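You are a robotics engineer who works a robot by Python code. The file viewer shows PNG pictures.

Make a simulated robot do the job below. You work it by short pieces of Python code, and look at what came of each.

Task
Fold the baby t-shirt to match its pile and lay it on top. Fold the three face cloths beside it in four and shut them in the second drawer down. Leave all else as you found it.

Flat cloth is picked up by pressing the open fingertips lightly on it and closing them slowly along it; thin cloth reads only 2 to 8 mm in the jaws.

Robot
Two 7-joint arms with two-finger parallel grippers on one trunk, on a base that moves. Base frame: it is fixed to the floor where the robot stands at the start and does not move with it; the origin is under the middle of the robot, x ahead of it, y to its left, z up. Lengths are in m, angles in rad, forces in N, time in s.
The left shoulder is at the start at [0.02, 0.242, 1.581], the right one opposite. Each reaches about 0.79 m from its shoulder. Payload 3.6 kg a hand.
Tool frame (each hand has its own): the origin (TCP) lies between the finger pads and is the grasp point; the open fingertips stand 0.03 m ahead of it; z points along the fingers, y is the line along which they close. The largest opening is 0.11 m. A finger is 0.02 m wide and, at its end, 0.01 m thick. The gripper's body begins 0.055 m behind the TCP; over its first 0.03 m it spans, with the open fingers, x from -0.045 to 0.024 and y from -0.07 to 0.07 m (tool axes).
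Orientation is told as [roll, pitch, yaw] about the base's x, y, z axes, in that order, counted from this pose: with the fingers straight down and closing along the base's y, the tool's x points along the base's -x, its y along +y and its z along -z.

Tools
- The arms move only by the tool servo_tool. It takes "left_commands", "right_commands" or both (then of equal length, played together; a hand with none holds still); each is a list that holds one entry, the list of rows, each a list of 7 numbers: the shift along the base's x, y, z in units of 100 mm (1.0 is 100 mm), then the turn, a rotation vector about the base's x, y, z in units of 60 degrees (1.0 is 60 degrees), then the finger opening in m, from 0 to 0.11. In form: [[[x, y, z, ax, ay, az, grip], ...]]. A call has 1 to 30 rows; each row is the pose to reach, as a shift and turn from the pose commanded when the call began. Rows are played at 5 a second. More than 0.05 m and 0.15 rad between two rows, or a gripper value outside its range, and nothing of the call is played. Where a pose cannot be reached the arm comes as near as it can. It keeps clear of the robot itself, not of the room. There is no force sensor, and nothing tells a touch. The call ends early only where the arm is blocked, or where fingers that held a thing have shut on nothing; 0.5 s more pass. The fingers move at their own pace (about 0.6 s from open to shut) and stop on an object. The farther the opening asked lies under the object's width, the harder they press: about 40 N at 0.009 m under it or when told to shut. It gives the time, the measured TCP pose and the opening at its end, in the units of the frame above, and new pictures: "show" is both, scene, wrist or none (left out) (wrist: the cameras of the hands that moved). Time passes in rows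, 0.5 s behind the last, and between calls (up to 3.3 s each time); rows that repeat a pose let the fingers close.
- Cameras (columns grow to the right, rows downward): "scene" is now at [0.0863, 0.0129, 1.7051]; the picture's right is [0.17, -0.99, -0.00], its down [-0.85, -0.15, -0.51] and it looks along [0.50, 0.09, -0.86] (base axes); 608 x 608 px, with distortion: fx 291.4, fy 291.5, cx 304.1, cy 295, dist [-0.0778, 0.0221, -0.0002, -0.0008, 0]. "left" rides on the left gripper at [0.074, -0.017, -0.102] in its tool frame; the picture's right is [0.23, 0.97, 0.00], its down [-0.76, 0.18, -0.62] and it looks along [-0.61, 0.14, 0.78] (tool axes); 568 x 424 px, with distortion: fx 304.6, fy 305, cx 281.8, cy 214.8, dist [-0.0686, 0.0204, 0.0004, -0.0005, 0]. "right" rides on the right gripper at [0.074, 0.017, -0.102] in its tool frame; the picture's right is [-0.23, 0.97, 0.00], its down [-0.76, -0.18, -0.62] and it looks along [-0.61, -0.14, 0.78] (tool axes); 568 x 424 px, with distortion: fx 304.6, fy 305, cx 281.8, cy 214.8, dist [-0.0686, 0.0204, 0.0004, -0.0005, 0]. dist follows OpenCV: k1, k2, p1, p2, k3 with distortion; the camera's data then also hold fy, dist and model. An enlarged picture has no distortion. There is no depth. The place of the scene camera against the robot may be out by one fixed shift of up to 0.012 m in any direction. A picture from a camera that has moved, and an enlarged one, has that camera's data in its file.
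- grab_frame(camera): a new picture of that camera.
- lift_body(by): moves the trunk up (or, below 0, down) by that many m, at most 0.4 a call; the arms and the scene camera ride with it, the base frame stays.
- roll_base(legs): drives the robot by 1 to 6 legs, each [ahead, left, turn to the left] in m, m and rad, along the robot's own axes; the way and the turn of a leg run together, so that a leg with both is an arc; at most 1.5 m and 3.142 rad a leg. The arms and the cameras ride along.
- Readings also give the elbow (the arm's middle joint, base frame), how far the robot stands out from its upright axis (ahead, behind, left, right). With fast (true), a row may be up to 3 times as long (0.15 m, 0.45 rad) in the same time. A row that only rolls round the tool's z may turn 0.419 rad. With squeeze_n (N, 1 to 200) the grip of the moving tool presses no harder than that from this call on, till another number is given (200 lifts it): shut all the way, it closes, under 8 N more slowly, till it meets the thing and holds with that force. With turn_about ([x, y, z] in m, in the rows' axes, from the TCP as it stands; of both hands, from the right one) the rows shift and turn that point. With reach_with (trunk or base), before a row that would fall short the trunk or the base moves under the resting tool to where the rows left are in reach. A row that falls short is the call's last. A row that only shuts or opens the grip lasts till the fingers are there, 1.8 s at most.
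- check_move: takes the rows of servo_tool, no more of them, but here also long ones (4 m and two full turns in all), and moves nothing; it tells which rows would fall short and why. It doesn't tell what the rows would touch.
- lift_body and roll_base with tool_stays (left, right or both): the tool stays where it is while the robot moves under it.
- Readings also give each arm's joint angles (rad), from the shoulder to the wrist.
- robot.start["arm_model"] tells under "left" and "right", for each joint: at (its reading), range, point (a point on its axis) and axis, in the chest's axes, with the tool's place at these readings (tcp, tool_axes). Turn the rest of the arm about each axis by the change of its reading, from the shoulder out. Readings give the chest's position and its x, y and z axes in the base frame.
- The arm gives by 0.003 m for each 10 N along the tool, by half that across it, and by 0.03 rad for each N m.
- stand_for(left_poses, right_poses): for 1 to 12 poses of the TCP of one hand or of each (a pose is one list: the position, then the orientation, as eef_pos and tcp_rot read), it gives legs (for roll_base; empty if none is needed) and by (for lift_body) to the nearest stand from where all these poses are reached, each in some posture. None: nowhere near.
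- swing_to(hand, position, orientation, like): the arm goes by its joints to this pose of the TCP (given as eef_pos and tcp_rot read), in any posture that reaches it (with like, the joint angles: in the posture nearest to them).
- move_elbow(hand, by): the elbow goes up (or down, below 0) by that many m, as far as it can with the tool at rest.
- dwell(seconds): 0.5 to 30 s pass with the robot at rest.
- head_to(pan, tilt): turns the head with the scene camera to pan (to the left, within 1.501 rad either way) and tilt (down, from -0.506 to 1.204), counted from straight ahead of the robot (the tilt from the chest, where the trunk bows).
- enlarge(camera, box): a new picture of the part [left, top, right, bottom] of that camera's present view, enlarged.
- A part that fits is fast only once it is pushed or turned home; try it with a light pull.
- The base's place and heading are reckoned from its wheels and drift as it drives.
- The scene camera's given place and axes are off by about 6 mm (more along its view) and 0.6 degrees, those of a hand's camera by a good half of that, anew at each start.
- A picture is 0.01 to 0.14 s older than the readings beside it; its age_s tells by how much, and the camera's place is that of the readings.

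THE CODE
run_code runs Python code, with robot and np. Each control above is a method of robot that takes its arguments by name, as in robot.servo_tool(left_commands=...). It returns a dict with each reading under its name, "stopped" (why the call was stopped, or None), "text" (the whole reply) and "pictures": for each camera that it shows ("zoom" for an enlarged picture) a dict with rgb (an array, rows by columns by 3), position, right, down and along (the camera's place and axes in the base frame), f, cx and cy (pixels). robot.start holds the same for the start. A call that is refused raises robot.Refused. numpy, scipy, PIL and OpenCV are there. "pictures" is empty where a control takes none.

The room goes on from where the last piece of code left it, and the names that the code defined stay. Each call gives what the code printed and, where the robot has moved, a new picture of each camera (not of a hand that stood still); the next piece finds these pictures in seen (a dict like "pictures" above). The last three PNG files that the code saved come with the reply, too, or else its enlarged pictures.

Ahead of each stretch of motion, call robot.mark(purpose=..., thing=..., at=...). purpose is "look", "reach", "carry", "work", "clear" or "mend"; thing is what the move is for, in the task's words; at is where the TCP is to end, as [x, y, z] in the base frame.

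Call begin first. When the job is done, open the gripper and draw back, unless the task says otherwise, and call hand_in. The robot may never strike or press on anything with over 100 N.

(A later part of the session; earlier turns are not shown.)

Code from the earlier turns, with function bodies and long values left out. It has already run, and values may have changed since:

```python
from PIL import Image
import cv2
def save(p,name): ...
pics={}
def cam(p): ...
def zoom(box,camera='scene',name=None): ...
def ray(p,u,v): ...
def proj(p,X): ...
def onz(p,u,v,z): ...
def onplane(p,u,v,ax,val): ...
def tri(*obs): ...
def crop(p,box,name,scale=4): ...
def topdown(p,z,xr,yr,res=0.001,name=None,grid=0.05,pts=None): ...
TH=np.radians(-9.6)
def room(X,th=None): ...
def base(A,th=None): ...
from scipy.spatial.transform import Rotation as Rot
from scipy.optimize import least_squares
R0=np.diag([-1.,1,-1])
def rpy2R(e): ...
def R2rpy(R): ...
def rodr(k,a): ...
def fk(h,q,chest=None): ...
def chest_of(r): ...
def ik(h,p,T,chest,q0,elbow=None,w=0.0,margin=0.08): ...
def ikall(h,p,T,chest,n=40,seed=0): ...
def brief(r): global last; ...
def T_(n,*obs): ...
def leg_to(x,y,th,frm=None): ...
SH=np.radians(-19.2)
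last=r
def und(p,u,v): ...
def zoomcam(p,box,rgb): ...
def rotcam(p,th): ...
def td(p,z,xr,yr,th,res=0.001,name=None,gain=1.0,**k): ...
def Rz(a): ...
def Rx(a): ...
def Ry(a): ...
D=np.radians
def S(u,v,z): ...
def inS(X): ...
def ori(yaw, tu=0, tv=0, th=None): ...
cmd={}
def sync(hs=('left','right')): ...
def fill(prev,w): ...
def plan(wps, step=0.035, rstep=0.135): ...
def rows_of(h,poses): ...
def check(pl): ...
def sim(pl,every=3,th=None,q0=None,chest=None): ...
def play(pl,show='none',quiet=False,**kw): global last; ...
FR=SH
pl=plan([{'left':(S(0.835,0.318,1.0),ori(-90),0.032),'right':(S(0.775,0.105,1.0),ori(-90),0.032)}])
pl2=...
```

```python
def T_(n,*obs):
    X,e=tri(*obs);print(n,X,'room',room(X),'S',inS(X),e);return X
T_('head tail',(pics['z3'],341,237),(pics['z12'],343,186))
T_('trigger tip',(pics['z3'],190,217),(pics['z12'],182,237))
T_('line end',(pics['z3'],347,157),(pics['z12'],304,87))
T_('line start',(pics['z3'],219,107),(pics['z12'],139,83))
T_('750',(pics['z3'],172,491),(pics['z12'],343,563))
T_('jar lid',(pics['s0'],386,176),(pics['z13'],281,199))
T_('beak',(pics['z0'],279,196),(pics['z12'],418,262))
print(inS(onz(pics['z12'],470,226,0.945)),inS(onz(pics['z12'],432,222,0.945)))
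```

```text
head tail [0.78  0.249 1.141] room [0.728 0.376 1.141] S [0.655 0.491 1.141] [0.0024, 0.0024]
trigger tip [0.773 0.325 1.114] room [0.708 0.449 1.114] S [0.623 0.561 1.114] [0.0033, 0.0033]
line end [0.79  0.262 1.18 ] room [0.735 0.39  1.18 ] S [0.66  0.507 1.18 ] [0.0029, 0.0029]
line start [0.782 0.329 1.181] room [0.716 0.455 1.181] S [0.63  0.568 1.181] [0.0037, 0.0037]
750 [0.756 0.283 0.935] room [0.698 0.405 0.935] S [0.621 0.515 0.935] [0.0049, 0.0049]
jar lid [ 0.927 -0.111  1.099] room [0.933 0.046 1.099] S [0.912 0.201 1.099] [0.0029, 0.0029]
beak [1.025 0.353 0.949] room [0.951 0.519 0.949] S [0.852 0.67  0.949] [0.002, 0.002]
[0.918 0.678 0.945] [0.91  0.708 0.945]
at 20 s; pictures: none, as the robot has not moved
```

```python
def segpts(a,b,r,n=None):
    a=np.array(a,float);b=np.array(b,float);n=n or max(2,int(np.linalg.norm(b-a)/0.015)+1)
    return np.c_[np.linspace(a,b,n),np.full(n,r)]
def Rm(a,b,z): return base([a,b,z],TH)
OB={}
def mkobs():
    OB['spray']=np.vstack([segpts(S(0.662,0.498,1.162),S(0.625,0.578,1.165),0.019),segpts(S(0.647,0.533,0.93),S(0.647,0.533,1.15),0.02),segpts(S(0.657,0.512,0.93),S(0.657,0.512,1.03),0.03),segpts(S(0.638,0.553,0.93),S(0.638,0.553,1.03),0.03),segpts(S(0.632,0.563,1.11),S(0.632,0.563,1.15),0.01)])
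    OB['jar']=np.vstack([segpts(S(0.915+0.025*np.cos(t),0.2+0.025*np.sin(t),0.92),S(0.915+0.025*np.cos(t),0.2+0.025*np.sin(t),1.08),0.026) for t in np.arange(0,6.28,0.785)])
    OB['salt']=segpts(S(0.957,0.322,0.92),S(0.957,0.322,0.98),0.018)
    OB['glass']=segpts([0.718,0.447,0.93],[0.718,0.447,0.985],0.04)
    OB['timer']=segpts(S(0.565,0.02,0.93),S(0.565,0.02,0.94),0.036)
    OB['soap']=segpts([0.965,-0.255,0.93],[0.965,-0.255,1.11],0.04)
    OB['rail']=np.vstack([segpts(Rm(-0.05,0.624,1.352),Rm(1.02,0.624,1.352),0.012)])
    OB['cloths']=np.vstack([segpts(Rm(0.05,0.62,z),Rm(0.96,0.62,z),0.02) for z in np.arange(1.23,1.36,0.025)])
mkobs()
def armpts(h,p,R,pts,g=0.05):
    s=1 if h=='left' else -1
    out={'upper':segpts(pts[1],pts[3],0.06),'fore':segpts(pts[3],pts[5],0.05),'wrist':np.vstack([segpts(pts[5],pts[6],0.062),segpts(pts[6],p-R[:,2]*0.11,0.047)])}
    loc=[[x,y,z,0.015] for x in (-0.03,-0.01,0.009) for y in np.linspace(-0.055,0.055,6) for z in (-0.07,-0.095)]
    loc+=[[0.08,-0.017*s,-0.108,0.028],[0.055,-0.01*s,-0.13,0.015]]
    loc=np.array(loc);out['hand']=np.c_[loc[:,:3]@R.T+p,loc[:,3]]
    loc=np.array([[0,y*(g/2+0.007),z,0.01] for y in (-1,1) for z in np.linspace(-0.05,0.02,6)]);out['fing']=np.c_[loc[:,:3]@R.T+p,loc[:,3]]
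    return out
WALL=dict(b=0.68,a=1.06,ca=0.46,cz=0.91)
def clear(ap,other=None):
    res={}
    obs=dict(OB)
    if other is not None: obs['other']=np.vstack(list(other.values()))
    for k,A in ap.items():
        for o,B in obs.items():
            d=(np.linalg.norm(A[:,None,:3]-B[None,:,:3],axis=2)-A[:,None,3]-B[None,:,3]).min()
            if o not in res or d<res[o][0]: res[o]=(d,k)
        r=A[:,:3]@Rz(TH)
        for o,d in [('lwall',(WALL['b']-r[:,1]-A[:,3]).min()),('bwall',(WALL['a']-r[:,0]-A[:,3]).min()),('counter',(np.hypot(np.maximum(WALL['ca']-r[:,0],0),np.maximum(np.abs(r[:,2]-(WALL['cz']-0.018))-0.018,0))-A[:,3]).min() if k!='fing' else 1)]:
            if o not in res or d<res[o][0]: res[o]=(d,k)
    return res
def sim(pl,every=4,th=None,q0=None,chest=None,thr=0.06):
    th=FR if th is None else th;chest=chest_of(last) if chest is None else chest
    q={h:np.array(last[h+'_joint angles']) if (q0 is None or h not in q0) else np.array(q0[h]) for h in ('left','right')}
    N=len(next(iter(pl.values())));worst={};txt={h:[] for h in pl}
    for i in range(N):
        ap={}
        for h in q:
            if h in pl:
                p,R,g=pl[h][i];q[h],e1,e2,pts=ik(h,p,R,chest,q[h],margin=0.03)
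                if (every and i%every==0) or i==N-1 or e1>0.002 or e2>0.01: txt[h].append('%s %d tcp %s q %s el %s %s'%(h[0],i,room(p,th),np.round(q[h],2),room(pts[3],th),'ERR %.3f %.3f'%(e1,e2) if e1>0.002 or e2>0.01 else ''))
            else:
                p,R,pts,_=fk(h,q[h],chest);g=cmd[h][2]
            ap[h]=armpts(h,p,R,pts,g)
        for h in pl:
            for o,(d,k) in clear(ap[h],ap['left' if h=='right' else 'right']).items():
                if (h,o) not in worst or d<worst[h,o][0]: worst[h,o]=(d,k,i)
    for h in txt: print('\n'.join(txt[h]))
    print('clear:',['%s %s %.3f %s@%d'%(h[0],o,*v) for (h,o),v in worst.items() if v[0]<thr])
    return q
def elbow_sim(h,by,q=None,chest=None):
    chest=chest_of(last) if chest is None else chest
    q=np.array(last[h+'_joint angles'] if q is None else q);p,T,pts,axs=fk(h,q,chest);z0=pts[3][2]
    for i in range(400):
        pp,TT,pts,axs=fk(h,q,chest)
        if (pts[3][2]-z0-by)*np.sign(by)>=0: break
        J=np.vstack([np.cross(axs,pp-pts).T,axs.T]);n=np.linalg.svd(J)[2][-1]
        dz=fk(h,q+1e-3*n,chest)[2][3][2]-pts[3][2]
        if abs(dz)<2e-6: break
        q=ik(h,p,T,chest,q+0.02*n*np.sign(dz*by),margin=0.03)[0]
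    return q
W=[{'left':(S(0.835,0.318,1.0),ori(-90),0.032),'right':(S(0.775,0.105,1.0),ori(-90),0.032)},{'left':(S(0.84,0.318,0.938),),'right':(S(0.775,0.105,0.938),)},{'left':(S(0.73,0.318,1.04),),'right':(S(0.73,0.105,0.98),)},{'left':(S(0.64,0.318,0.95),),'right':(S(0.7,0.105,0.95),)}]
sim(plan(W),every=6)
q=elbow_sim('left',0.1);print(q)
sim(plan(W),every=6,q0={'left':q});
```

```text
l 0 tcp [0.604 0.29  1.092] q [ 2.03  0.8  -1.54  2.12  2.56 -2.05  1.89] el [0.506 0.56  1.245] 
l 6 tcp [0.73  0.305 1.042] q [ 1.67  0.64 -1.31  1.62  2.35 -2.26  0.87] el [0.546 0.52  1.167] 
l 12 tcp [0.838 0.318 0.969] q [ 1.45  0.32 -0.99  0.96  1.88 -2.26 -0.26] el [0.576 0.431 1.107] 
l 18 tcp [0.73  0.318 1.04 ] q [ 1.56  0.64 -1.15  1.62  2.38 -2.44  0.3 ] el [0.543 0.52  1.141] 
l 22 tcp [0.64  0.318 0.95 ] q [ 1.26  0.8  -1.11  2.04  2.15 -2.27  0.39] el [0.495 0.561 1.079] 
r 0 tcp [ 0.593 -0.041  1.11 ] q [ 1.86  0.72 -1.28  2.11 -2.14  2.33 -2.43] el [ 0.534 -0.311  1.215] 
r 6 tcp [0.692 0.038 1.05 ] q [ 1.69  0.39 -1.31  1.66 -2.42  2.29 -1.79] el [ 0.583 -0.22   1.17 ] 
r 12 tcp [0.775 0.105 0.969] q [ 1.53  0.05 -1.26  1.08 -2.63  2.15 -1.34] el [ 0.592 -0.116  1.122] 
r 18 tcp [0.73  0.105 0.98 ] q [ 1.51  0.14 -1.26  1.35 -2.65  2.24 -1.22] el [ 0.59  -0.143  1.116] 
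r 22 tcp [0.7   0.105 0.95 ] q [ 1.42  0.18 -1.27  1.5  -2.69  2.23 -1.12] el [ 0.583 -0.155  1.089] 
clear: ['l spray 0.002 fore@8', 'l jar 0.025 hand@13', 'l salt 0.035 hand@13', 'l glass 0.040 upper@22', 'l other 0.052 wrist@11', 'r jar 0.045 hand@13', 'r other 0.052 hand@11']
[ 2.611  0.695 -2.169  2.183  2.569 -1.505  1.634]
l 0 tcp [0.604 0.29  1.092] q [ 2.53  0.69 -2.14  2.12  2.53 -1.53  1.48] el [0.467 0.537 1.347] 
l 6 tcp [0.73  0.305 1.042] q [ 2.12  0.62 -1.96  1.62  2.4  -1.69  0.51] el [0.532 0.515 1.268] 
l 12 tcp [0.838 0.318 0.969] q [ 1.79  0.38 -1.76  0.96  2.26 -1.76 -0.47] el [0.579 0.446 1.186] 
l 18 tcp [0.73  0.318 1.04 ] q [ 2.02  0.67 -1.82  1.62  2.37 -1.81 -0.09] el [0.531 0.528 1.244] 
l 22 tcp [0.64  0.318 0.95 ] q [ 1.89  0.83 -1.89  2.04  2.06 -1.61  0.1 ] el [0.508 0.568 1.204] 
r 0 tcp [ 0.593 -0.041  1.11 ] q [ 1.86  0.72 -1.28  2.11 -2.14  2.33 -2.43] el [ 0.534 -0.311  1.215] 
r 6 tcp [0.692 0.038 1.05 ] q [ 1.69  0.39 -1.31  1.66 -2.42  2.29 -1.79] el [ 0.583 -0.22   1.17 ] 
r 12 tcp [0.775 0.105 0.969] q [ 1.53  0.05 -1.26  1.08 -2.63  2.15 -1.34] el [ 0.592 -0.116  1.122] 
r 18 tcp [0.73  0.105 0.98 ] q [ 1.51  0.14 -1.26  1.35 -2.65  2.24 -1.22] el [ 0.59  -0.143  1.116] 
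r 22 tcp [0.7   0.105 0.95 ] q [ 1.42  0.18 -1.27  1.5  -2.69  2.23 -1.12] el [ 0.583 -0.155  1.089] 
clear: ['l spray 0.005 fore@15', 'l jar 0.025 hand@13', 'l salt 0.035 hand@13', 'l other 0.052 wrist@11', 'r jar 0.045 hand@13', 'r other 0.052 hand@11']
at 20 s; pictures: none, as the robot has not moved
```

```python
for by in [0.13,0.15]:
    q=elbow_sim('left',by);print(q,inS(fk('left',q,chest_of(last))[2][3]))
    sim(plan([{'left':w['left']} for w in W]),every=6,q0={'left':q},thr=0.08);
```

```text
[ 2.74   0.613 -2.326  2.183  2.607 -1.36   1.495] [0.437 0.518 1.39 ]
l 0 tcp [0.604 0.29  1.092] q [ 2.66  0.62 -2.3   2.12  2.57 -1.39  1.36] el [0.454 0.519 1.377] 
l 6 tcp [0.73  0.305 1.042] q [ 2.22  0.58 -2.1   1.62  2.44 -1.57  0.43] el [0.528 0.505 1.292] 
l 12 tcp [0.838 0.318 0.969] q [ 1.85  0.36 -1.91  0.96  2.34 -1.68 -0.52] el [0.579 0.442 1.201] 
l 18 tcp [0.73  0.318 1.04 ] q [ 2.12  0.64 -1.97  1.62  2.4  -1.69 -0.17] el [0.528 0.522 1.266] 
l 22 tcp [0.64  0.318 0.95 ] q [ 2.02  0.79 -2.05  2.04  2.07 -1.48  0.04] el [0.51  0.56  1.231] 
clear: ['l spray 0.013 fore@14', 'l jar 0.025 hand@13', 'l salt 0.035 hand@13', 'l cloths 0.073 upper@22']
[ 2.822  0.54  -2.432  2.183  2.653 -1.258  1.384] [0.425 0.5   1.411]
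l 0 tcp [0.604 0.29  1.092] q [ 2.74  0.55 -2.41  2.12  2.61 -1.29  1.25] el [0.444 0.503 1.397] 
l 6 tcp [0.73  0.305 1.042] q [ 2.29  0.54 -2.21  1.62  2.48 -1.49  0.36] el [0.525 0.496 1.308] 
l 12 tcp [0.838 0.318 0.969] q [ 1.89  0.35 -2.    0.96  2.4  -1.62 -0.55] el [0.579 0.439 1.21 ] 
l 18 tcp [0.73  0.318 1.04 ] q [ 2.19  0.62 -2.06  1.62  2.42 -1.62 -0.22] el [0.526 0.516 1.282] 
l 22 tcp [0.64  0.318 0.95 ] q [ 2.11  0.76 -2.16  2.04  2.08 -1.38 -0.  ] el [0.511 0.552 1.25 ] 
clear: ['l spray 0.019 fore@14', 'l jar 0.025 hand@13', 'l salt 0.035 hand@13']
at 20 s; pictures: none, as the robot has not moved
```

```python
robot.mark(purpose='reach',thing='baby t-shirt, far sleeve and hem corner',at=list(S(0.838,0.318,0.94)))
r=robot.move_elbow(hand='left',by=0.15);brief(r)
sync()
pl=plan([{'left':(S(0.72,0.28,1.07),ori(-50),0.06),'right':(S(0.68,0.04,1.07),ori(-50),0.06)},{'left':(S(0.81,0.305,1.03),ori(-90),0.032),'right':(S(0.775,0.103,1.02),ori(-90),0.032)}])
sim(pl,thr=0.08)
```

```text
t 21.2 stopped None
  left [0.6447, 0.08, 1.0999] [0.002, -0.009, -0.337] w 0.11 q [2.812, 0.553, -2.416, 2.183, 2.646, -1.274, 1.393] el [0.5679, 0.3351, 1.4069]
  right [0.527, -0.2409, 1.1195] [-0.002, 0.007, -0.325] w 0.11 q [1.892, 0.77, -1.264, 2.168, -2.091, 2.344, -2.552] el [0.387, -0.4781, 1.2221]
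    trunk travel left (down, up): [-0.29, 0.473]
    robot x, y, heading: [0.2316, 0.039, -0.329]
    stands out: [0.43, 0.31, 0.46, 0.51]
    chest position: [0.2847, 0.0207, 1.1768]
    chest axes: [[0.9347, -0.3188, -0.157], [0.3227, 0.9465, -0.0002], [0.1487, -0.0505, 0.9876]]
    head pan, tilt: [0.449, 0.55]
l 0 tcp [0.602 0.286 1.096] q [ 2.74  0.55 -2.38  2.11  2.62 -1.31  1.27] el [0.444 0.503 1.396] 
l 4 tcp [0.681 0.282 1.079] q [ 2.46  0.53 -2.25  1.81  2.57 -1.46  0.75] el [0.5   0.494 1.349] 
l 8 tcp [0.75  0.288 1.057] q [ 2.23  0.48 -2.11  1.49  2.52 -1.6   0.2 ] el [0.539 0.479 1.299] 
l 12 tcp [0.81  0.305 1.03 ] q [ 2.03  0.41 -1.98  1.16  2.46 -1.72 -0.39] el [0.566 0.458 1.25 ] 
r 0 tcp [ 0.592 -0.041  1.112] q [ 1.86  0.72 -1.27  2.11 -2.14  2.34 -2.43] el [ 0.534 -0.311  1.217] 
r 4 tcp [0.65  0.013 1.084] q [ 1.77  0.51 -1.3   1.86 -2.31  2.33 -2.  ] el [ 0.57  -0.253  1.194] 
r 8 tcp [0.712 0.061 1.053] q [ 1.69  0.3  -1.3   1.53 -2.46  2.31 -1.66] el [ 0.59  -0.191  1.171] 
r 12 tcp [0.775 0.103 1.02 ] q [ 1.64  0.06 -1.27  1.08 -2.6   2.24 -1.38] el [ 0.596 -0.117  1.155] 
clear: ['l spray 0.049 fore@12', 'l jar 0.028 hand@12', 'l other 0.039 wrist@12', 'r jar 0.056 hand@12', 'r other 0.039 hand@12']
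at 21 s; pictures: scene
```

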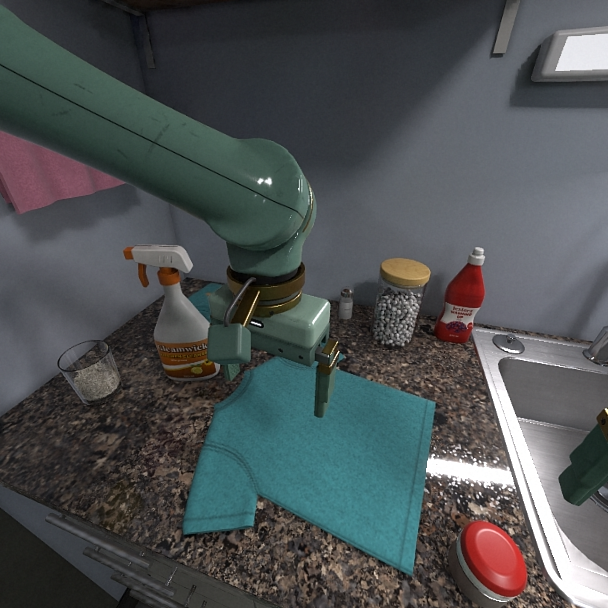

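```python
pics['l1']=robot.grab_frame(camera='left')['pictures']['left'];pics['r1']=robot.grab_frame(camera='right')['pictures']['right']
r=play(pl,show='both');pics['l2']=r['pictures']['left'];pics['r2']=r['pictures']['right'];pics['s6']=r['pictures']['scene']
```

```text
left t 24.3 at [0.809 0.304 1.029] err mm [-0.7 -0.9 -0.6] rot [-0.001  0.006  0.004] w 0.0319 q [ 1.95  0.44 -1.82  1.16  2.4  -1.83 -0.32] el [0.568 0.464 1.231]
right t 24.3 at [0.774 0.103 1.02 ] err mm [-0.6 -0.3 -0.4] rot [-0.001 -0.002  0.002] w 0.0319 q [ 1.69  0.08 -1.36  1.08 -2.45  2.15 -1.32] el [ 0.596 -0.122  1.167]
at 24 s; pictures: scene, right, left
```

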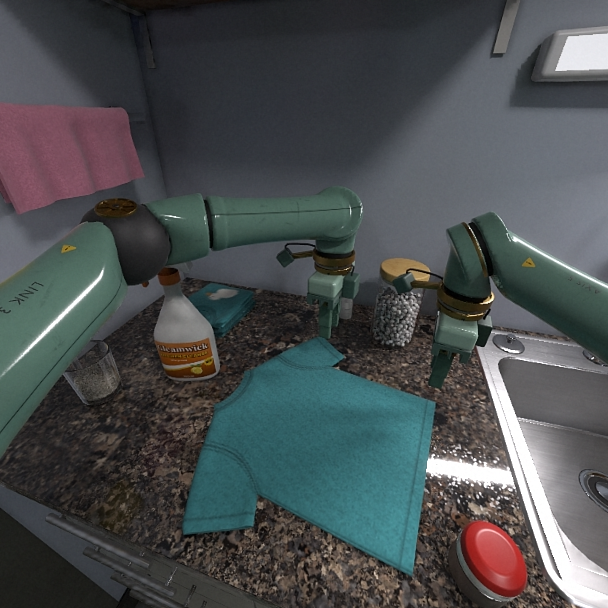

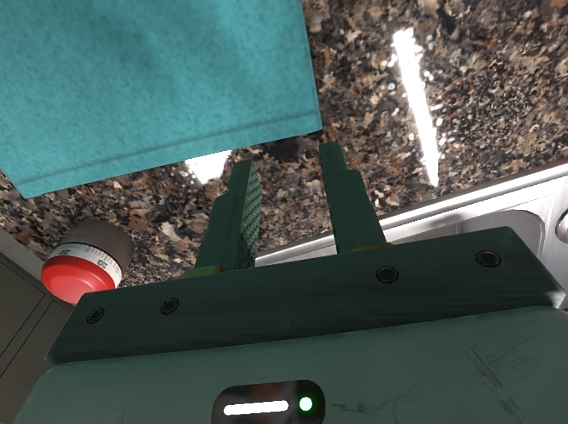

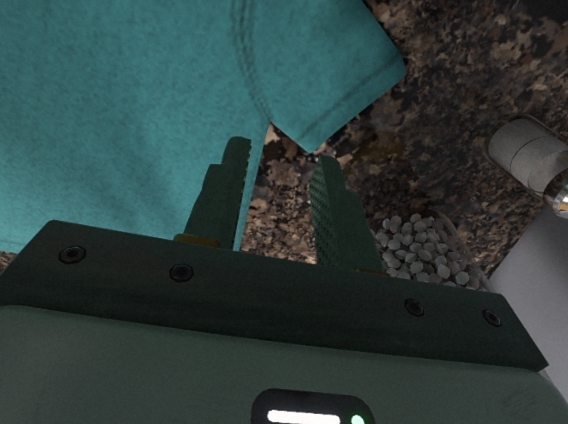

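```python
zoom([170,260,270,360],name='z14')
td(pics['z14'],0.947,(0.78,1.08),(0.33,0.63),TH,res=0.0005,name='a.png',gain=1.6)
def sweep(pa,pb,xr,yr,th,zs=np.arange(0.895,0.93,0.001),res=0.001,ms=25):
    out=[]
    for z in zs:
        A=cv2.cvtColor(td(pa,z,xr,yr,th,res=res,grid=0),cv2.COLOR_RGB2GRAY).astype(np.float32)
        B=cv2.cvtColor(td(pb,z,(xr[0]-ms*res,xr[1]+ms*res-1e-6),(yr[0]-ms*res,yr[1]+ms*res-1e-6),th,res=res,grid=0),cv2.COLOR_RGB2GRAY).astype(np.float32)
        M=cv2.matchTemplate(B,A,cv2.TM_CCOEFF_NORMED);i,j=np.unravel_index(M.argmax(),M.shape)
        out.append((round(z,3),round(float(M.max()),2),int(ms-i),int(ms-j)))
    return out
print('right',sweep(pics['r2'],pics['r1'],(0.74,0.81),(0.0,0.05),SH,zs=np.arange(0.9,0.925,0.004)))
a=td(pics['l2'],0.913,(0.68,0.95),(0.1,0.42),SH,res=0.0005);b=td(pics['r2'],0.913,(0.68,0.95),(-0.05,0.27),SH,res=0.0005)
Image.fromarray(np.clip(np.hstack([a*1.5,b]),0,255).astype(np.uint8)).save('b.png')
T_('armpit L',(pics['l2'],270,122),(pics['l1'],243,248))
T_('hem far R',(pics['r2'],322,128),(pics['r1'],420,221))
T_('hem far R-scene',(pics['r2'],322,128),(pics['s6'],435,402))
zoom([250,20,430,200],'left',name='zl3');
```

```text
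right [(np.float64(0.9), 0.71, -1, 9), (np.float64(0.904), 0.69, -5, 6), (np.float64(0.908), 0.63, -9, 2), (np.float64(0.912), 0.59, -12, -1), (np.float64(0.916), 0.58, -16, -5), (np.float64(0.92), 0.56, -20, -9), (np.float64(0.924), 0.54, -23, -13)]
armpit L [0.854 0.007 0.91 ] room [0.841 0.149 0.91 ] S [0.804 0.288 0.91 ] [0.0027, 0.0027]
hem far R [ 0.782 -0.182  0.907] room [ 0.801 -0.049  0.907] S [0.798 0.086 0.907] [0.0036, 0.0036]
hem far R-scene [ 0.783 -0.18   0.903] room [ 0.802 -0.047  0.903] S [0.799 0.088 0.903] [0.0061, 0.0061]
at 24 s; pictures: a.png, b.png
```

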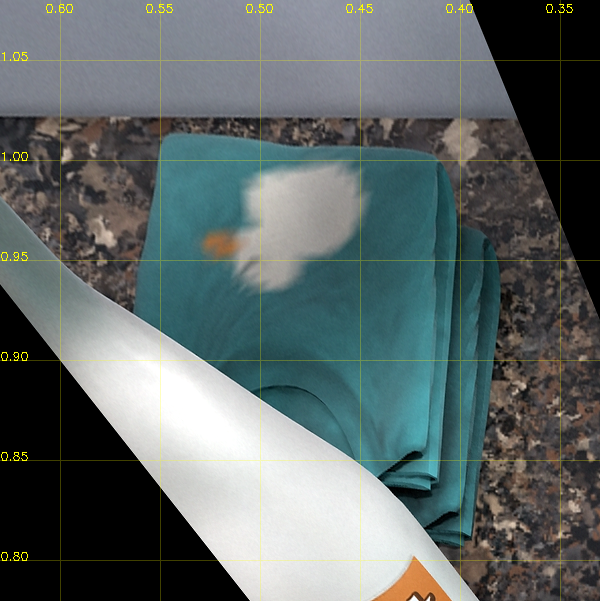

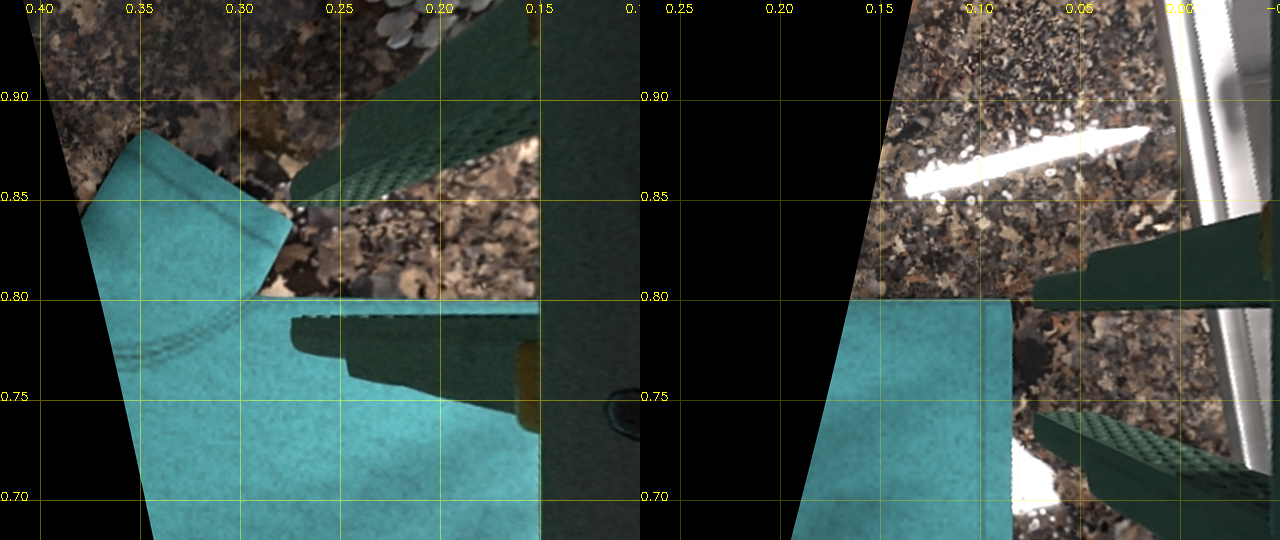

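```python
def tips(h,r=None):
    r=last if r is None else r
    p=np.array(r[h+'_eef_pos']);R=rpy2R(r[h+'_tcp_rot']);w=r[h+'_gripper_width']
    return np.array([[x,s*(w/2+t),0.03] for s in (-1,1) for x,t in [(0.01,0),(0.01,0.01),(-0.01,0.01),(-0.01,0)]])@R.T+p
def draw(p,pts,name=None,gain=1.0,col=(255,0,0)):
    im=np.clip(p['rgb']*gain,0,255).astype(np.uint8).copy()
    for u,v in proj(p,pts): cv2.circle(im,(int(round(u)),int(round(v))),2,col,-1)
    if name: Image.fromarray(im).save(name)
    return im
zl=zoom([200,110,360,230],'left');zr=zoom([210,110,370,230],'right')
Image.fromarray(np.hstack([draw(zl,tips('left'),gain=2),draw(zr,tips('right'),gain=2)])).save('a.png')
print(proj(zl,tips('left')),proj(zr,tips('right')),zl['f'],zr['f'])
```

```text
[[189.351 118.526]
 [115.6   102.736]
 [ 98.142 228.369]
 [166.269 241.776]
 [415.169 166.873]
 [483.142 181.425]
 [438.715 295.392]
 [375.529 282.957]] [[124.057 168.13 ]
 [ 55.935 182.577]
 [100.761 296.808]
 [164.079 284.486]
 [350.462 120.114]
 [424.436 104.426]
 [442.166 230.368]
 [373.849 243.663]] 1057.7 1057.0
at 24 s; pictures: a.png
```

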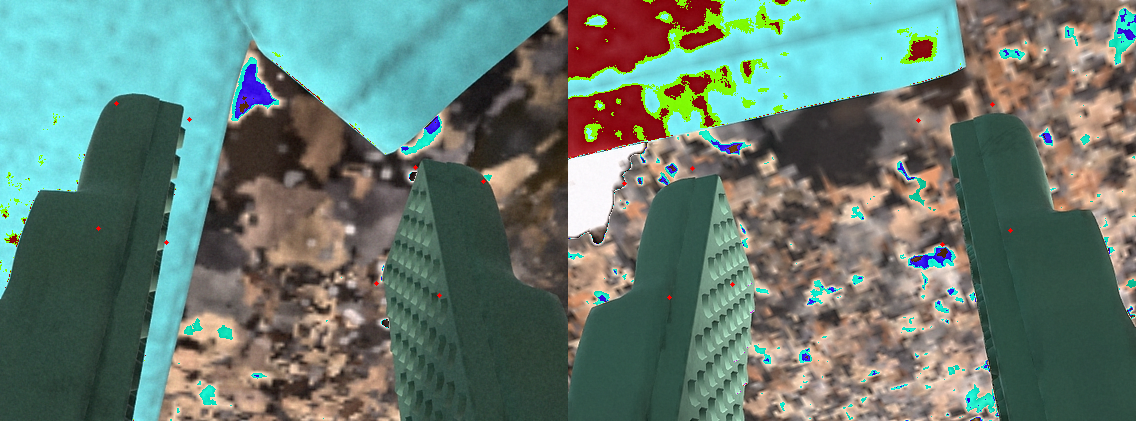

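```python
def patch(p,c,s=12,k=12):
    a=np.clip(p['rgb'][c[1]-s:c[1]+s,c[0]-s:c[0]+s].astype(float)*2,0,255).astype(np.uint8)
    a=cv2.resize(a,None,fx=k,fy=k,interpolation=cv2.INTER_CUBIC)
    cv2.circle(a,(int((s+0.5)*k),int((s+0.5)*k)),3,(255,0,0),-1);return a
Image.fromarray(np.hstack([patch(pics['l0'],(167,121)),patch(pics['l0'],(392,171)),patch(pics['r0'],(181,174)),patch(pics['r0'],(400,129))])).save('a.png')
print(proj(pics['l0'],tips('left',robot.start))[[0,4]],proj(pics['r0'],tips('right',robot.start))[[0,4]])
```

```text
[[169.136 125.487]
 [392.137 173.044]] [[171.363 173.837]
 [394.749 126.673]]
at 24 s; pictures: a.png
```

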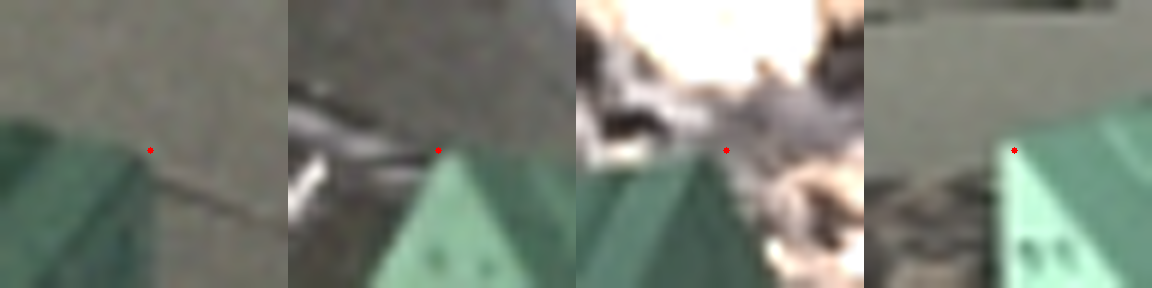

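```python
def tipobs(h,r,p,uvs):
    return (np.array(r[h+'_eef_pos']),rpy2R(r[h+'_tcp_rot']),r[h+'_gripper_width'],p,np.array(uvs,float))
O={'left':[tipobs('left',robot.start,pics['l0'],[(166.5,121.8),(393.3,170.8)]),tipobs('left',last,zl,[(183,103),(424,160)])],
   'right':[tipobs('right',robot.start,pics['r0'],[(179.5,174),(399.2,128.2)]),tipobs('right',last,zr,[(152,175),(383,123)])]}
def res(x):
    out=[]
    for i,h in enumerate(O):
        for p0,R,w,p,uv in O[h]:
            q=dict(p);q['position']=np.array(p['position'])+R@x[3*i:3*i+3]
            P=np.array([[0.01,s*(w/2+x[6]),0.03] for s in (-1,1)])@R.T+p0
            out+=list(((proj(q,P)-uv)/p['f']*305).ravel())
    return np.array(out)
sol=least_squares(res,np.zeros(7));print(sol.x*1000,np.round(sol.fun,1))
CO={'left':sol.x[:3],'right':sol.x[3:6]}
NOM={'left':np.array([[0.23,0.97,0],[-0.76,0.18,-0.62],[-0.61,0.14,0.78]]),'right':np.array([[-0.23,0.97,0],[-0.76,-0.18,-0.62],[-0.61,-0.14,0.78]])}
def fix(p,h):
    q=dict(p);R=np.array([p['right'],p['down'],p['along']]).T@np.linalg.inv(NOM[h].T)
    q['position']=np.array(p['position'])+R@CO[h];return q
T_('armpit L',(fix(pics['l2'],'left'),270,122),(fix(pics['l1'],'left'),243,248))
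T_('hem far R',(fix(pics['r2'],'right'),322,128),(fix(pics['r1'],'right'),420,221))
print('right',sweep(fix(pics['r2'],'right'),fix(pics['r1'],'right'),(0.74,0.81),(0.0,0.05),SH,zs=np.arange(0.9,0.925,0.004)))
for z in (0.905,0.91,0.915):
    print(z,inS(onz(fix(pics['r2'],'right'),322,128,z)),inS(onz(fix(pics['l2'],'left'),407,70,z)),inS(onz(fix(pics['l2'],'left'),311,153,z)))
```

```text
[-1.052  0.266 -1.071  3.98  -2.879 -5.236  1.088] [ 0.4  0.   0.6 -0.3 -0.5  0.8 -0.5 -0.6  1.2  0.4  0.8  0.3 -1.2 -0.7 -0.7  0.1]
armpit L [0.854 0.007 0.912] room [0.841 0.149 0.912] S [0.804 0.287 0.912] [0.0023, 0.0023]
hem far R [ 0.781 -0.181  0.907] room [ 0.8   -0.048  0.907] S [0.797 0.086 0.907] [0.0016, 0.0016]
right [(np.float64(0.9), 0.66, 3, 7), (np.float64(0.904), 0.65, -1, 4), (np.float64(0.908), 0.62, -5, 0), (np.float64(0.912), 0.57, -8, -4), (np.float64(0.916), 0.57, -12, -7), (np.float64(0.92), 0.56, -16, -11), (np.float64(0.924), 0.56, -19, -15)]
0.905 [0.798 0.084 0.905] [0.889 0.348 0.905] [0.842 0.269 0.905]
0.91 [0.798 0.086 0.91 ] [0.887 0.348 0.91 ] [0.841 0.271 0.91 ]
0.915 [0.798 0.088 0.915] [0.885 0.349 0.915] [0.84  0.274 0.915]
at 24 s; pictures: none, as the robot has not moved
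```

```python
W=[{'left':(S(0.865,0.335,0.972),),'right':(S(0.785,0.1,0.97),)},{'left':(S(0.865,0.335,0.938),),'right':(S(0.785,0.1,0.935),)},{'left':(S(0.85,0.335,0.938),),'right':(S(0.77,0.1,0.935),)},{'left':(S(0.81,0.335,1.01),),'right':(S(0.76,0.1,0.96),)},{'left':(S(0.73,0.335,1.04),),'right':(S(0.74,0.1,0.97),)},{'left':(S(0.634,0.335,0.96),),'right':(S(0.71,0.1,0.95),)}]
sim(plan(W),every=2);check(plan(W))
q=elbow_sim('left',0.08);print(q,inS(fk('left',q,chest_of(last))[2][3]))
sim(plan(W),every=2,q0={'left':q});
```

```text
l 0 tcp [0.828 0.315 1.011] q [ 1.89  0.4  -1.81  1.03  2.36 -1.81 -0.41] el [0.574 0.453 1.215] 
l 2 tcp [0.865 0.335 0.972] q [ 1.77  0.27 -1.78  0.67  2.31 -1.79 -0.64] el [0.587 0.414 1.182] 
l 4 tcp [0.85  0.335 0.938] q [ 1.74  0.35 -1.81  0.83  2.25 -1.69 -0.6 ] el [0.582 0.436 1.17 ] 
l 6 tcp [0.823 0.335 0.986] q [ 1.85  0.46 -1.82  1.08  2.3  -1.75 -0.44] el [0.569 0.471 1.204] 
l 8 tcp [0.783 0.335 1.02 ] q [ 1.96  0.58 -1.84  1.35  2.35 -1.78 -0.29] el [0.549 0.504 1.23 ] 
l 10 tcp [0.73  0.335 1.04 ] q [ 2.06  0.7  -1.86  1.63  2.37 -1.79 -0.14] el [0.523 0.537 1.248] 
l 12 tcp [0.682 0.335 1.   ] q [ 2.02  0.8  -1.89  1.87  2.24 -1.69 -0.04] el [0.507 0.562 1.232] 
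l 14 tcp [0.634 0.335 0.96 ] q [ 1.96  0.88 -1.93  2.08  2.09 -1.6   0.06] el [0.494 0.58  1.214] 
r 0 tcp [0.778 0.102 1.003] q [ 1.66  0.07 -1.36  1.06 -2.46  2.12 -1.32] el [ 0.596 -0.119  1.157] 
r 2 tcp [0.785 0.1   0.97 ] q [ 1.59  0.06 -1.36  1.02 -2.48  2.05 -1.32] el [ 0.594 -0.116  1.138] 
r 4 tcp [0.77  0.1   0.935] q [ 1.51  0.09 -1.36  1.11 -2.51  2.01 -1.24] el [ 0.59  -0.126  1.113] 
r 6 tcp [0.763 0.1   0.952] q [ 1.54  0.11 -1.36  1.17 -2.51  2.05 -1.23] el [ 0.592 -0.132  1.121] 
r 8 tcp [0.753 0.1   0.963] q [ 1.56  0.13 -1.36  1.23 -2.5   2.08 -1.2 ] el [ 0.592 -0.139  1.126] 
r 10 tcp [0.74 0.1  0.97] q [ 1.56  0.15 -1.36  1.31 -2.5   2.11 -1.16] el [ 0.592 -0.147  1.127] 
r 12 tcp [0.725 0.1   0.96 ] q [ 1.53  0.18 -1.36  1.39 -2.52  2.11 -1.11] el [ 0.59  -0.154  1.118] 
r 14 tcp [0.71 0.1  0.95] q [ 1.5   0.2  -1.36  1.46 -2.54  2.11 -1.06] el [ 0.588 -0.16   1.109] 
clear: ['l spray 0.007 fore@6', 'l jar 0.027 hand@0', 'l salt 0.013 hand@3', 'l cloths 0.052 upper@14', 'l other 0.051 wrist@0', 'r jar 0.036 hand@2', 'r other 0.051 hand@0']
check: every row is in reach
[ 2.256  0.24  -2.51   1.155  2.832 -1.404 -0.694] [0.556 0.414 1.308]
l 0 tcp [0.828 0.315 1.011] q [ 2.17  0.22 -2.51  1.03  2.83 -1.42 -0.75] el [0.568 0.409 1.284] 
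l 2 tcp [0.865 0.335 0.972] q [ 1.95  0.17 -2.43  0.67  2.83 -1.54 -0.85] el [0.587 0.391 1.221] 
l 4 tcp [0.85  0.335 0.938] q [ 1.96  0.21 -2.47  0.83  2.76 -1.38 -0.85] el [0.585 0.405 1.221] 
l 6 tcp [0.823 0.335 0.986] q [ 2.14  0.29 -2.49  1.08  2.74 -1.36 -0.76] el [0.567 0.428 1.274] 
l 8 tcp [0.783 0.335 1.02 ] q [ 2.31  0.36 -2.52  1.35  2.71 -1.32 -0.68] el [0.541 0.451 1.318] 
l 10 tcp [0.73  0.335 1.04 ] q [ 2.47  0.45 -2.54  1.63  2.64 -1.26 -0.57] el [0.508 0.477 1.35 ] 
l 12 tcp [0.682 0.335 1.   ] q [ 2.46  0.54 -2.54  1.87  2.42 -1.13 -0.42] el [0.5   0.502 1.341] 
l 14 tcp [0.634 0.335 0.96 ] q [ 2.41  0.62 -2.54  2.07  2.17 -1.05 -0.22] el [0.498 0.523 1.322] 
r 0 tcp [0.778 0.102 1.003] q [ 1.66  0.07 -1.36  1.06 -2.46  2.12 -1.32] el [ 0.596 -0.119  1.157] 
r 2 tcp [0.785 0.1   0.97 ] q [ 1.59  0.06 -1.36  1.02 -2.48  2.05 -1.32] el [ 0.594 -0.116  1.138] 
r 4 tcp [0.77  0.1   0.935] q [ 1.51  0.09 -1.36  1.11 -2.51  2.01 -1.24] el [ 0.59  -0.126  1.113] 
r 6 tcp [0.763 0.1   0.952] q [ 1.54  0.11 -1.36  1.17 -2.51  2.05 -1.23] el [ 0.592 -0.132  1.121] 
r 8 tcp [0.753 0.1   0.963] q [ 1.56  0.13 -1.36  1.23 -2.5   2.08 -1.2 ] el [ 0.592 -0.139  1.126] 
r 10 tcp [0.74 0.1  0.97] q [ 1.56  0.15 -1.36  1.31 -2.5   2.11 -1.16] el [ 0.592 -0.147  1.127] 
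r 12 tcp [0.725 0.1   0.96 ] q [ 1.53  0.18 -1.36  1.39 -2.52  2.11 -1.11] el [ 0.59  -0.154  1.118] 
r 14 tcp [0.71 0.1  0.95] q [ 1.5   0.2  -1.36  1.46 -2.54  2.11 -1.06] el [ 0.588 -0.16   1.109] 
clear: ['l spray 0.047 hand@11', 'l jar 0.027 hand@0', 'l salt 0.013 hand@3', 'l other 0.051 wrist@0', 'r jar 0.036 hand@2', 'r other 0.051 hand@0']
at 24 s; pictures: scene
```

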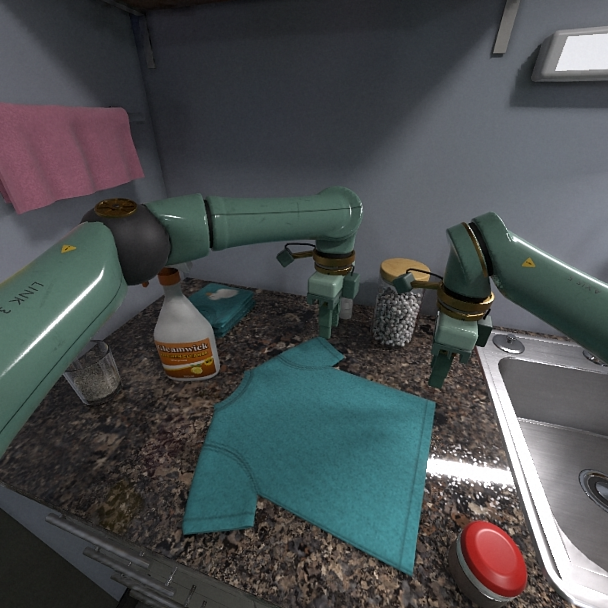

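```python
r=robot.move_elbow(hand='left',by=0.055);last=r;print(r['left_joint angles'],inS(r['left_elbow']))
r=play(plan([{'left':(S(0.865,0.335,0.968),),'right':(S(0.785,0.1,0.965),)}],step=0.025),show='both')
pics['l3']=fix(r['pictures']['left'],'left');pics['r3']=fix(r['pictures']['right'],'right')
zs=np.arange(0.9,0.919,0.002)
print('left',sweep(pics['l3'],fix(pics['l2'],'left'),(0.895,0.935),(0.30,0.355),SH,zs=zs,res=0.0005))
print('right',sweep(pics['r3'],fix(pics['r2'],'right'),(0.805,0.845),(0.09,0.135),SH,zs=zs,res=0.0005))
a=td(pics['l3'],0.911,(0.78,0.95),(0.25,0.42),SH,res=0.0003,grid=0.01,gain=1.5);b=td(pics['r3'],0.908,(0.7,0.87),(0.0,0.17),SH,res=0.0003,grid=0.01)
Image.fromarray(np.hstack([a[:560],b[:560]])).save('b.png')
```

```text
[2.171, 0.325, -2.3, 1.157, 2.658, -1.513, -0.562] [0.56  0.435 1.288]
left t 27.0 at [0.864 0.335 0.968] err mm [-0.7  0.1  0.2] rot [0.001 0.003 0.004] w 0.0319 q [ 1.84  0.25 -2.03  0.68  2.49 -1.68 -0.7 ] el [0.587 0.41  1.196]
right t 27.0 at [0.785 0.099 0.965] err mm [-0.1 -0.9  0.1] rot [0.    0.    0.002] w 0.0319 q [ 1.59  0.06 -1.36  1.03 -2.48  2.05 -1.31] el [ 0.594 -0.117  1.135]
left [(np.float64(0.9), 0.55, 7, 4), (np.float64(0.902), 0.55, 6, 3), (np.float64(0.904), 0.54, 5, 2), (np.float64(0.906), 0.53, 5, 1), (np.float64(0.908), 0.52, 4, 0), (np.float64(0.91), 0.49, 3, -1), (np.float64(0.912), 0.48, 3, -2), (np.float64(0.914), 0.46, 2, -3), (np.float64(0.916), 0.47, 2, -4), (np.float64(0.918), 0.46, 1, -5)]
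right [(np.float64(0.9), 0.97, 1, 1), (np.float64(0.902), 0.99, 1, 0), (np.float64(0.904), 0.99, 1, 0), (np.float64(0.906), 0.98, 1, 0), (np.float64(0.908), 0.98, 1, -1), (np.float64(0.91), 0.98, 1, -1), (np.float64(0.912), 0.97, 1, -1), (np.float64(0.914), 0.96, 1, -2), (np.float64(0.916), 0.95, 1, -2), (np.float64(0.918), 0.93, 1, -2)]
at 27 s; pictures: scene, right, left, b.png
```

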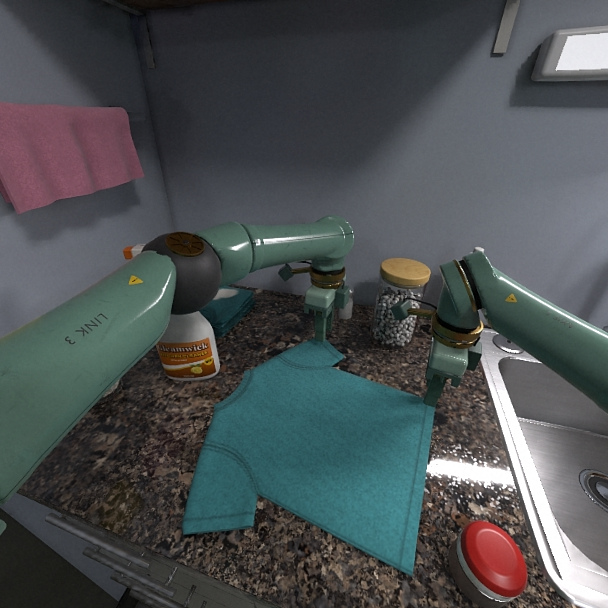

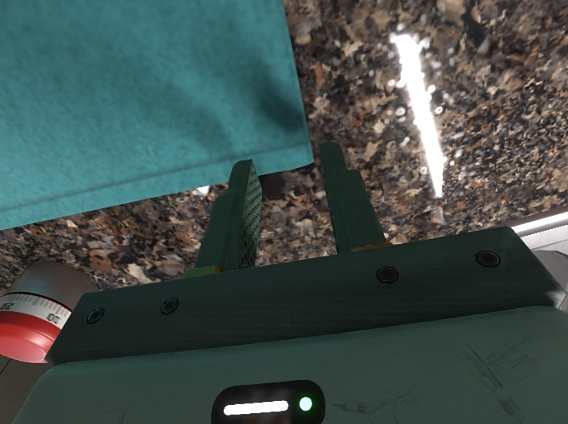

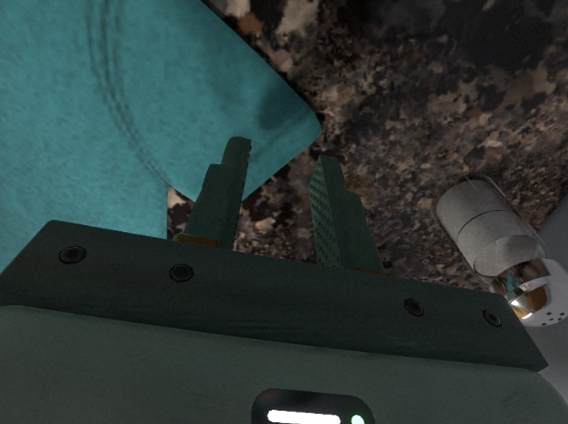

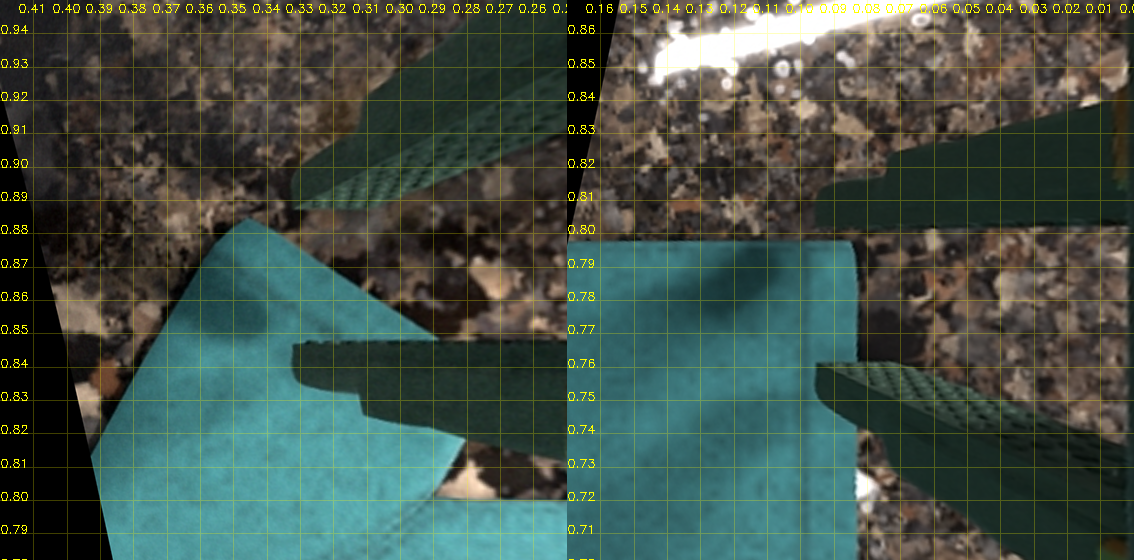

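```python
r=play(plan([{'left':(S(0.868,0.337,0.946),),'right':(S(0.784,0.1,0.942),),'n':2},{'left':(S(0.868,0.337,0.936),),'right':(S(0.784,0.1,0.932),),'n':2}]),show='wrist')
```

```text
left t 28.2 at [0.867 0.337 0.944] err mm [-0.9 -0.3  8.4] rot [-0.003 -0.001  0.007] w 0.0318 q [ 1.78  0.23 -2.01  0.6   2.45 -1.65 -0.75] el [0.59  0.401 1.178]
right t 28.2 at [0.783 0.1   0.938] err mm [-0.6 -0.4  6.2] rot [ 0.002 -0.001  0.002] w 0.0318 q [ 1.54  0.05 -1.37  1.01 -2.49  1.99 -1.3 ] el [ 0.591 -0.115  1.12 ]
at 28 s; pictures: scene, right, left
```

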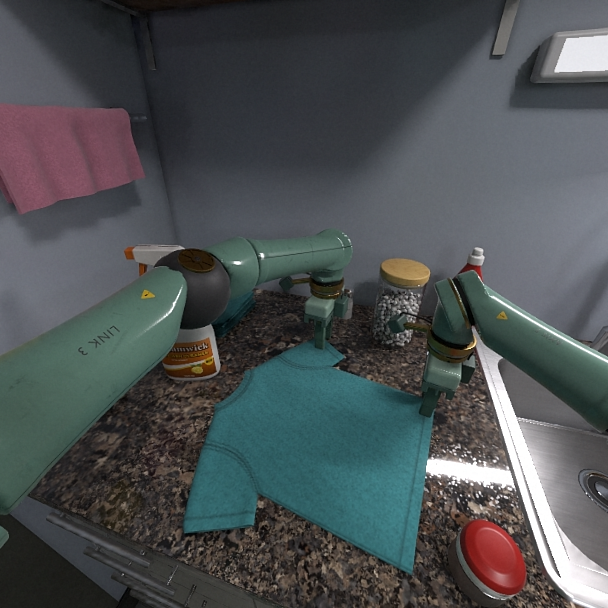

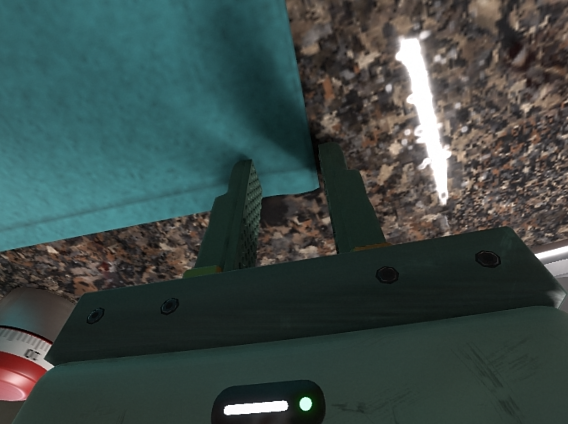

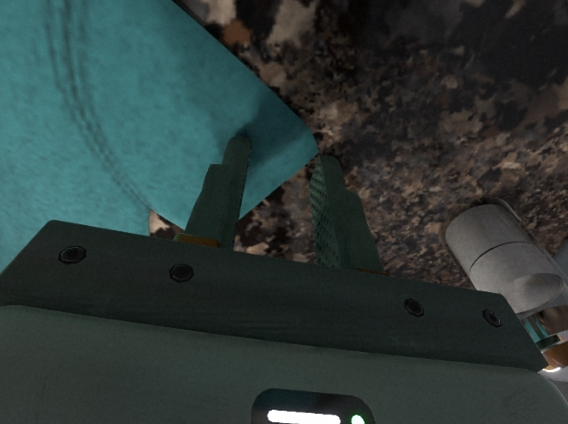

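```python
r=play(plan([{'left':(S(0.868,0.337,0.942),),'right':(S(0.784,0.1,0.936),),'n':1},
 {'left':(S(0.854,0.337,0.942),None,0.004),'right':(S(0.770,0.1,0.936),None,0.004),'n':6},{'left':(None,None,0.0),'right':(None,None,0.0),'n':1}]),show='wrist')
```

```text
left t 35.0 at [0.854 0.337 0.945] err mm [-0.3 -0.2  2.7] rot [-0.003 -0.003  0.007] w 0.0042 q [ 1.8   0.32 -1.97  0.8   2.37 -1.62 -0.65] el [0.583 0.43  1.187]
right t 35.0 at [0.77  0.1   0.939] err mm [-0.1 -0.4  2.8] rot [ 0.002 -0.004  0.006] w 0.0021 q [ 1.52  0.1  -1.38  1.12 -2.49  2.   -1.24] el [ 0.59  -0.128  1.117]
at 35 s; pictures: scene, right, left
```

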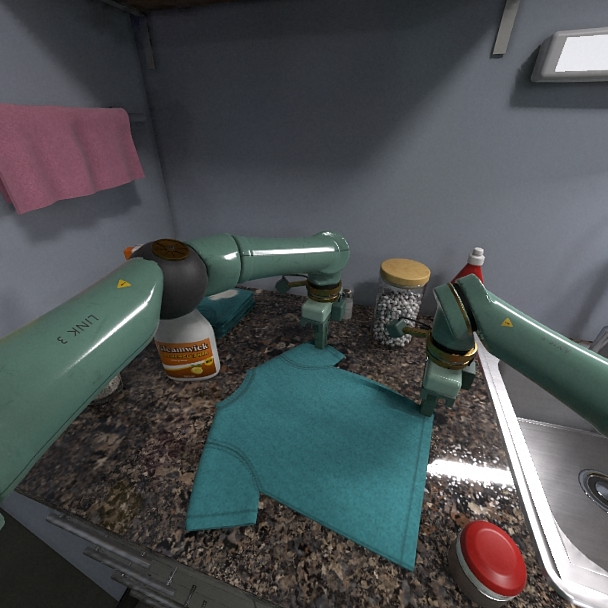

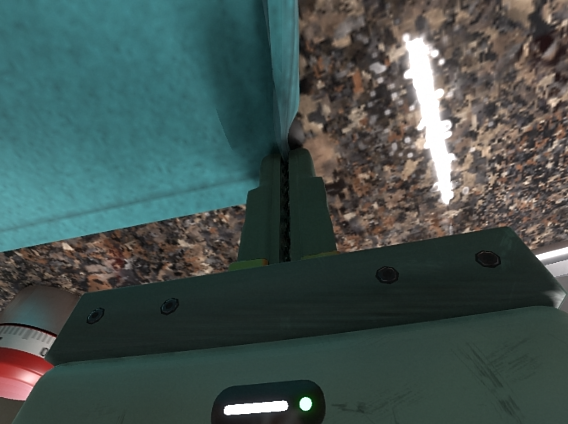

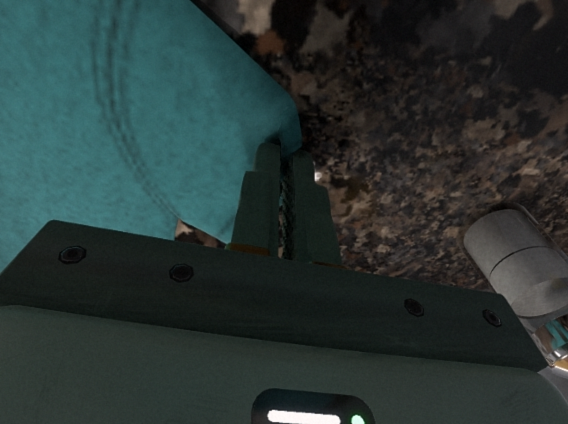

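```python
def tip(p,R): return np.array(p)-0.03*R[:,2]
robot.mark(purpose='work',thing='baby t-shirt, fold the far side in',at=list(S(0.63,0.337,0.955)))
W=[]
for a in [15,35,55,75,95,115,135,155]:
    t=D(a);Rr=ori(-90,tu=25*max(0,(a-35)/120))
    W.append({'left':(tip(S(0.741+0.113*np.cos(t),0.337,0.914+0.092*np.sin(t)),ori(-90)),),'right':(tip(S(0.74+0.030*np.cos(t),0.1,0.908+0.034*np.sin(t)**0.6),Rr),Rr)})
pl=plan(W,step=0.025);sim(pl,every=5)
r=play(pl,show='both')
```

```text
l 0 tcp [0.852 0.337 0.955] q [ 1.82  0.32 -1.97  0.81  2.38 -1.64 -0.65] el [0.582 0.431 1.192] 
l 5 tcp [0.806 0.337 1.019] q [ 2.02  0.49 -1.99  1.2   2.43 -1.69 -0.44] el [0.557 0.48  1.245] 
l 10 tcp [0.712 0.337 1.032] q [ 2.17  0.71 -2.04  1.72  2.37 -1.63 -0.19] el [0.512 0.54  1.272] 
l 15 tcp [0.639 0.337 0.983] q [ 2.16  0.84 -2.1   2.06  2.17 -1.5  -0.02] el [0.49  0.571 1.256] 
r 0 tcp [0.769 0.1   0.945] q [ 1.54  0.09 -1.38  1.12 -2.49  2.02 -1.24] el [ 0.591 -0.127  1.121] 
r 5 tcp [0.755 0.1   0.968] q [ 1.56  0.15 -1.37  1.3  -2.53  2.04 -1.14] el [ 0.592 -0.146  1.128] 
r 10 tcp [0.725 0.1   0.97 ] q [ 1.53  0.24 -1.39  1.62 -2.68  2.03 -0.92] el [ 0.587 -0.173  1.119] 
r 15 tcp [0.7   0.1   0.956] q [ 1.53  0.29 -1.51  1.84 -2.83  1.97 -0.69] el [ 0.584 -0.187  1.117] 
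clear: ['l spray 0.022 fore@2', 'l jar 0.040 wrist@0', 'l salt 0.034 hand@0', 'l cloths 0.058 upper@15', 'r jar 0.052 hand@0', 'r timer 0.042 hand@15']
left t 38.7 at [0.637 0.337 0.984] err mm [-1.3 -0.5  0.7] rot [-0.004 -0.004  0.005] w 0.0042 q [ 2.15  0.84 -2.1   2.07  2.16 -1.5  -0.01] el [0.489 0.573 1.255]
right t 38.7 at [0.699 0.1   0.956] err mm [-0.7 -0.   0.6] rot [0.004 0.004 0.001] w 0.0021 q [ 1.7   0.28 -1.69  1.84 -2.61  1.76 -0.5 ] el [ 0.59  -0.186  1.165]
at 39 s; pictures: scene, right, left
```

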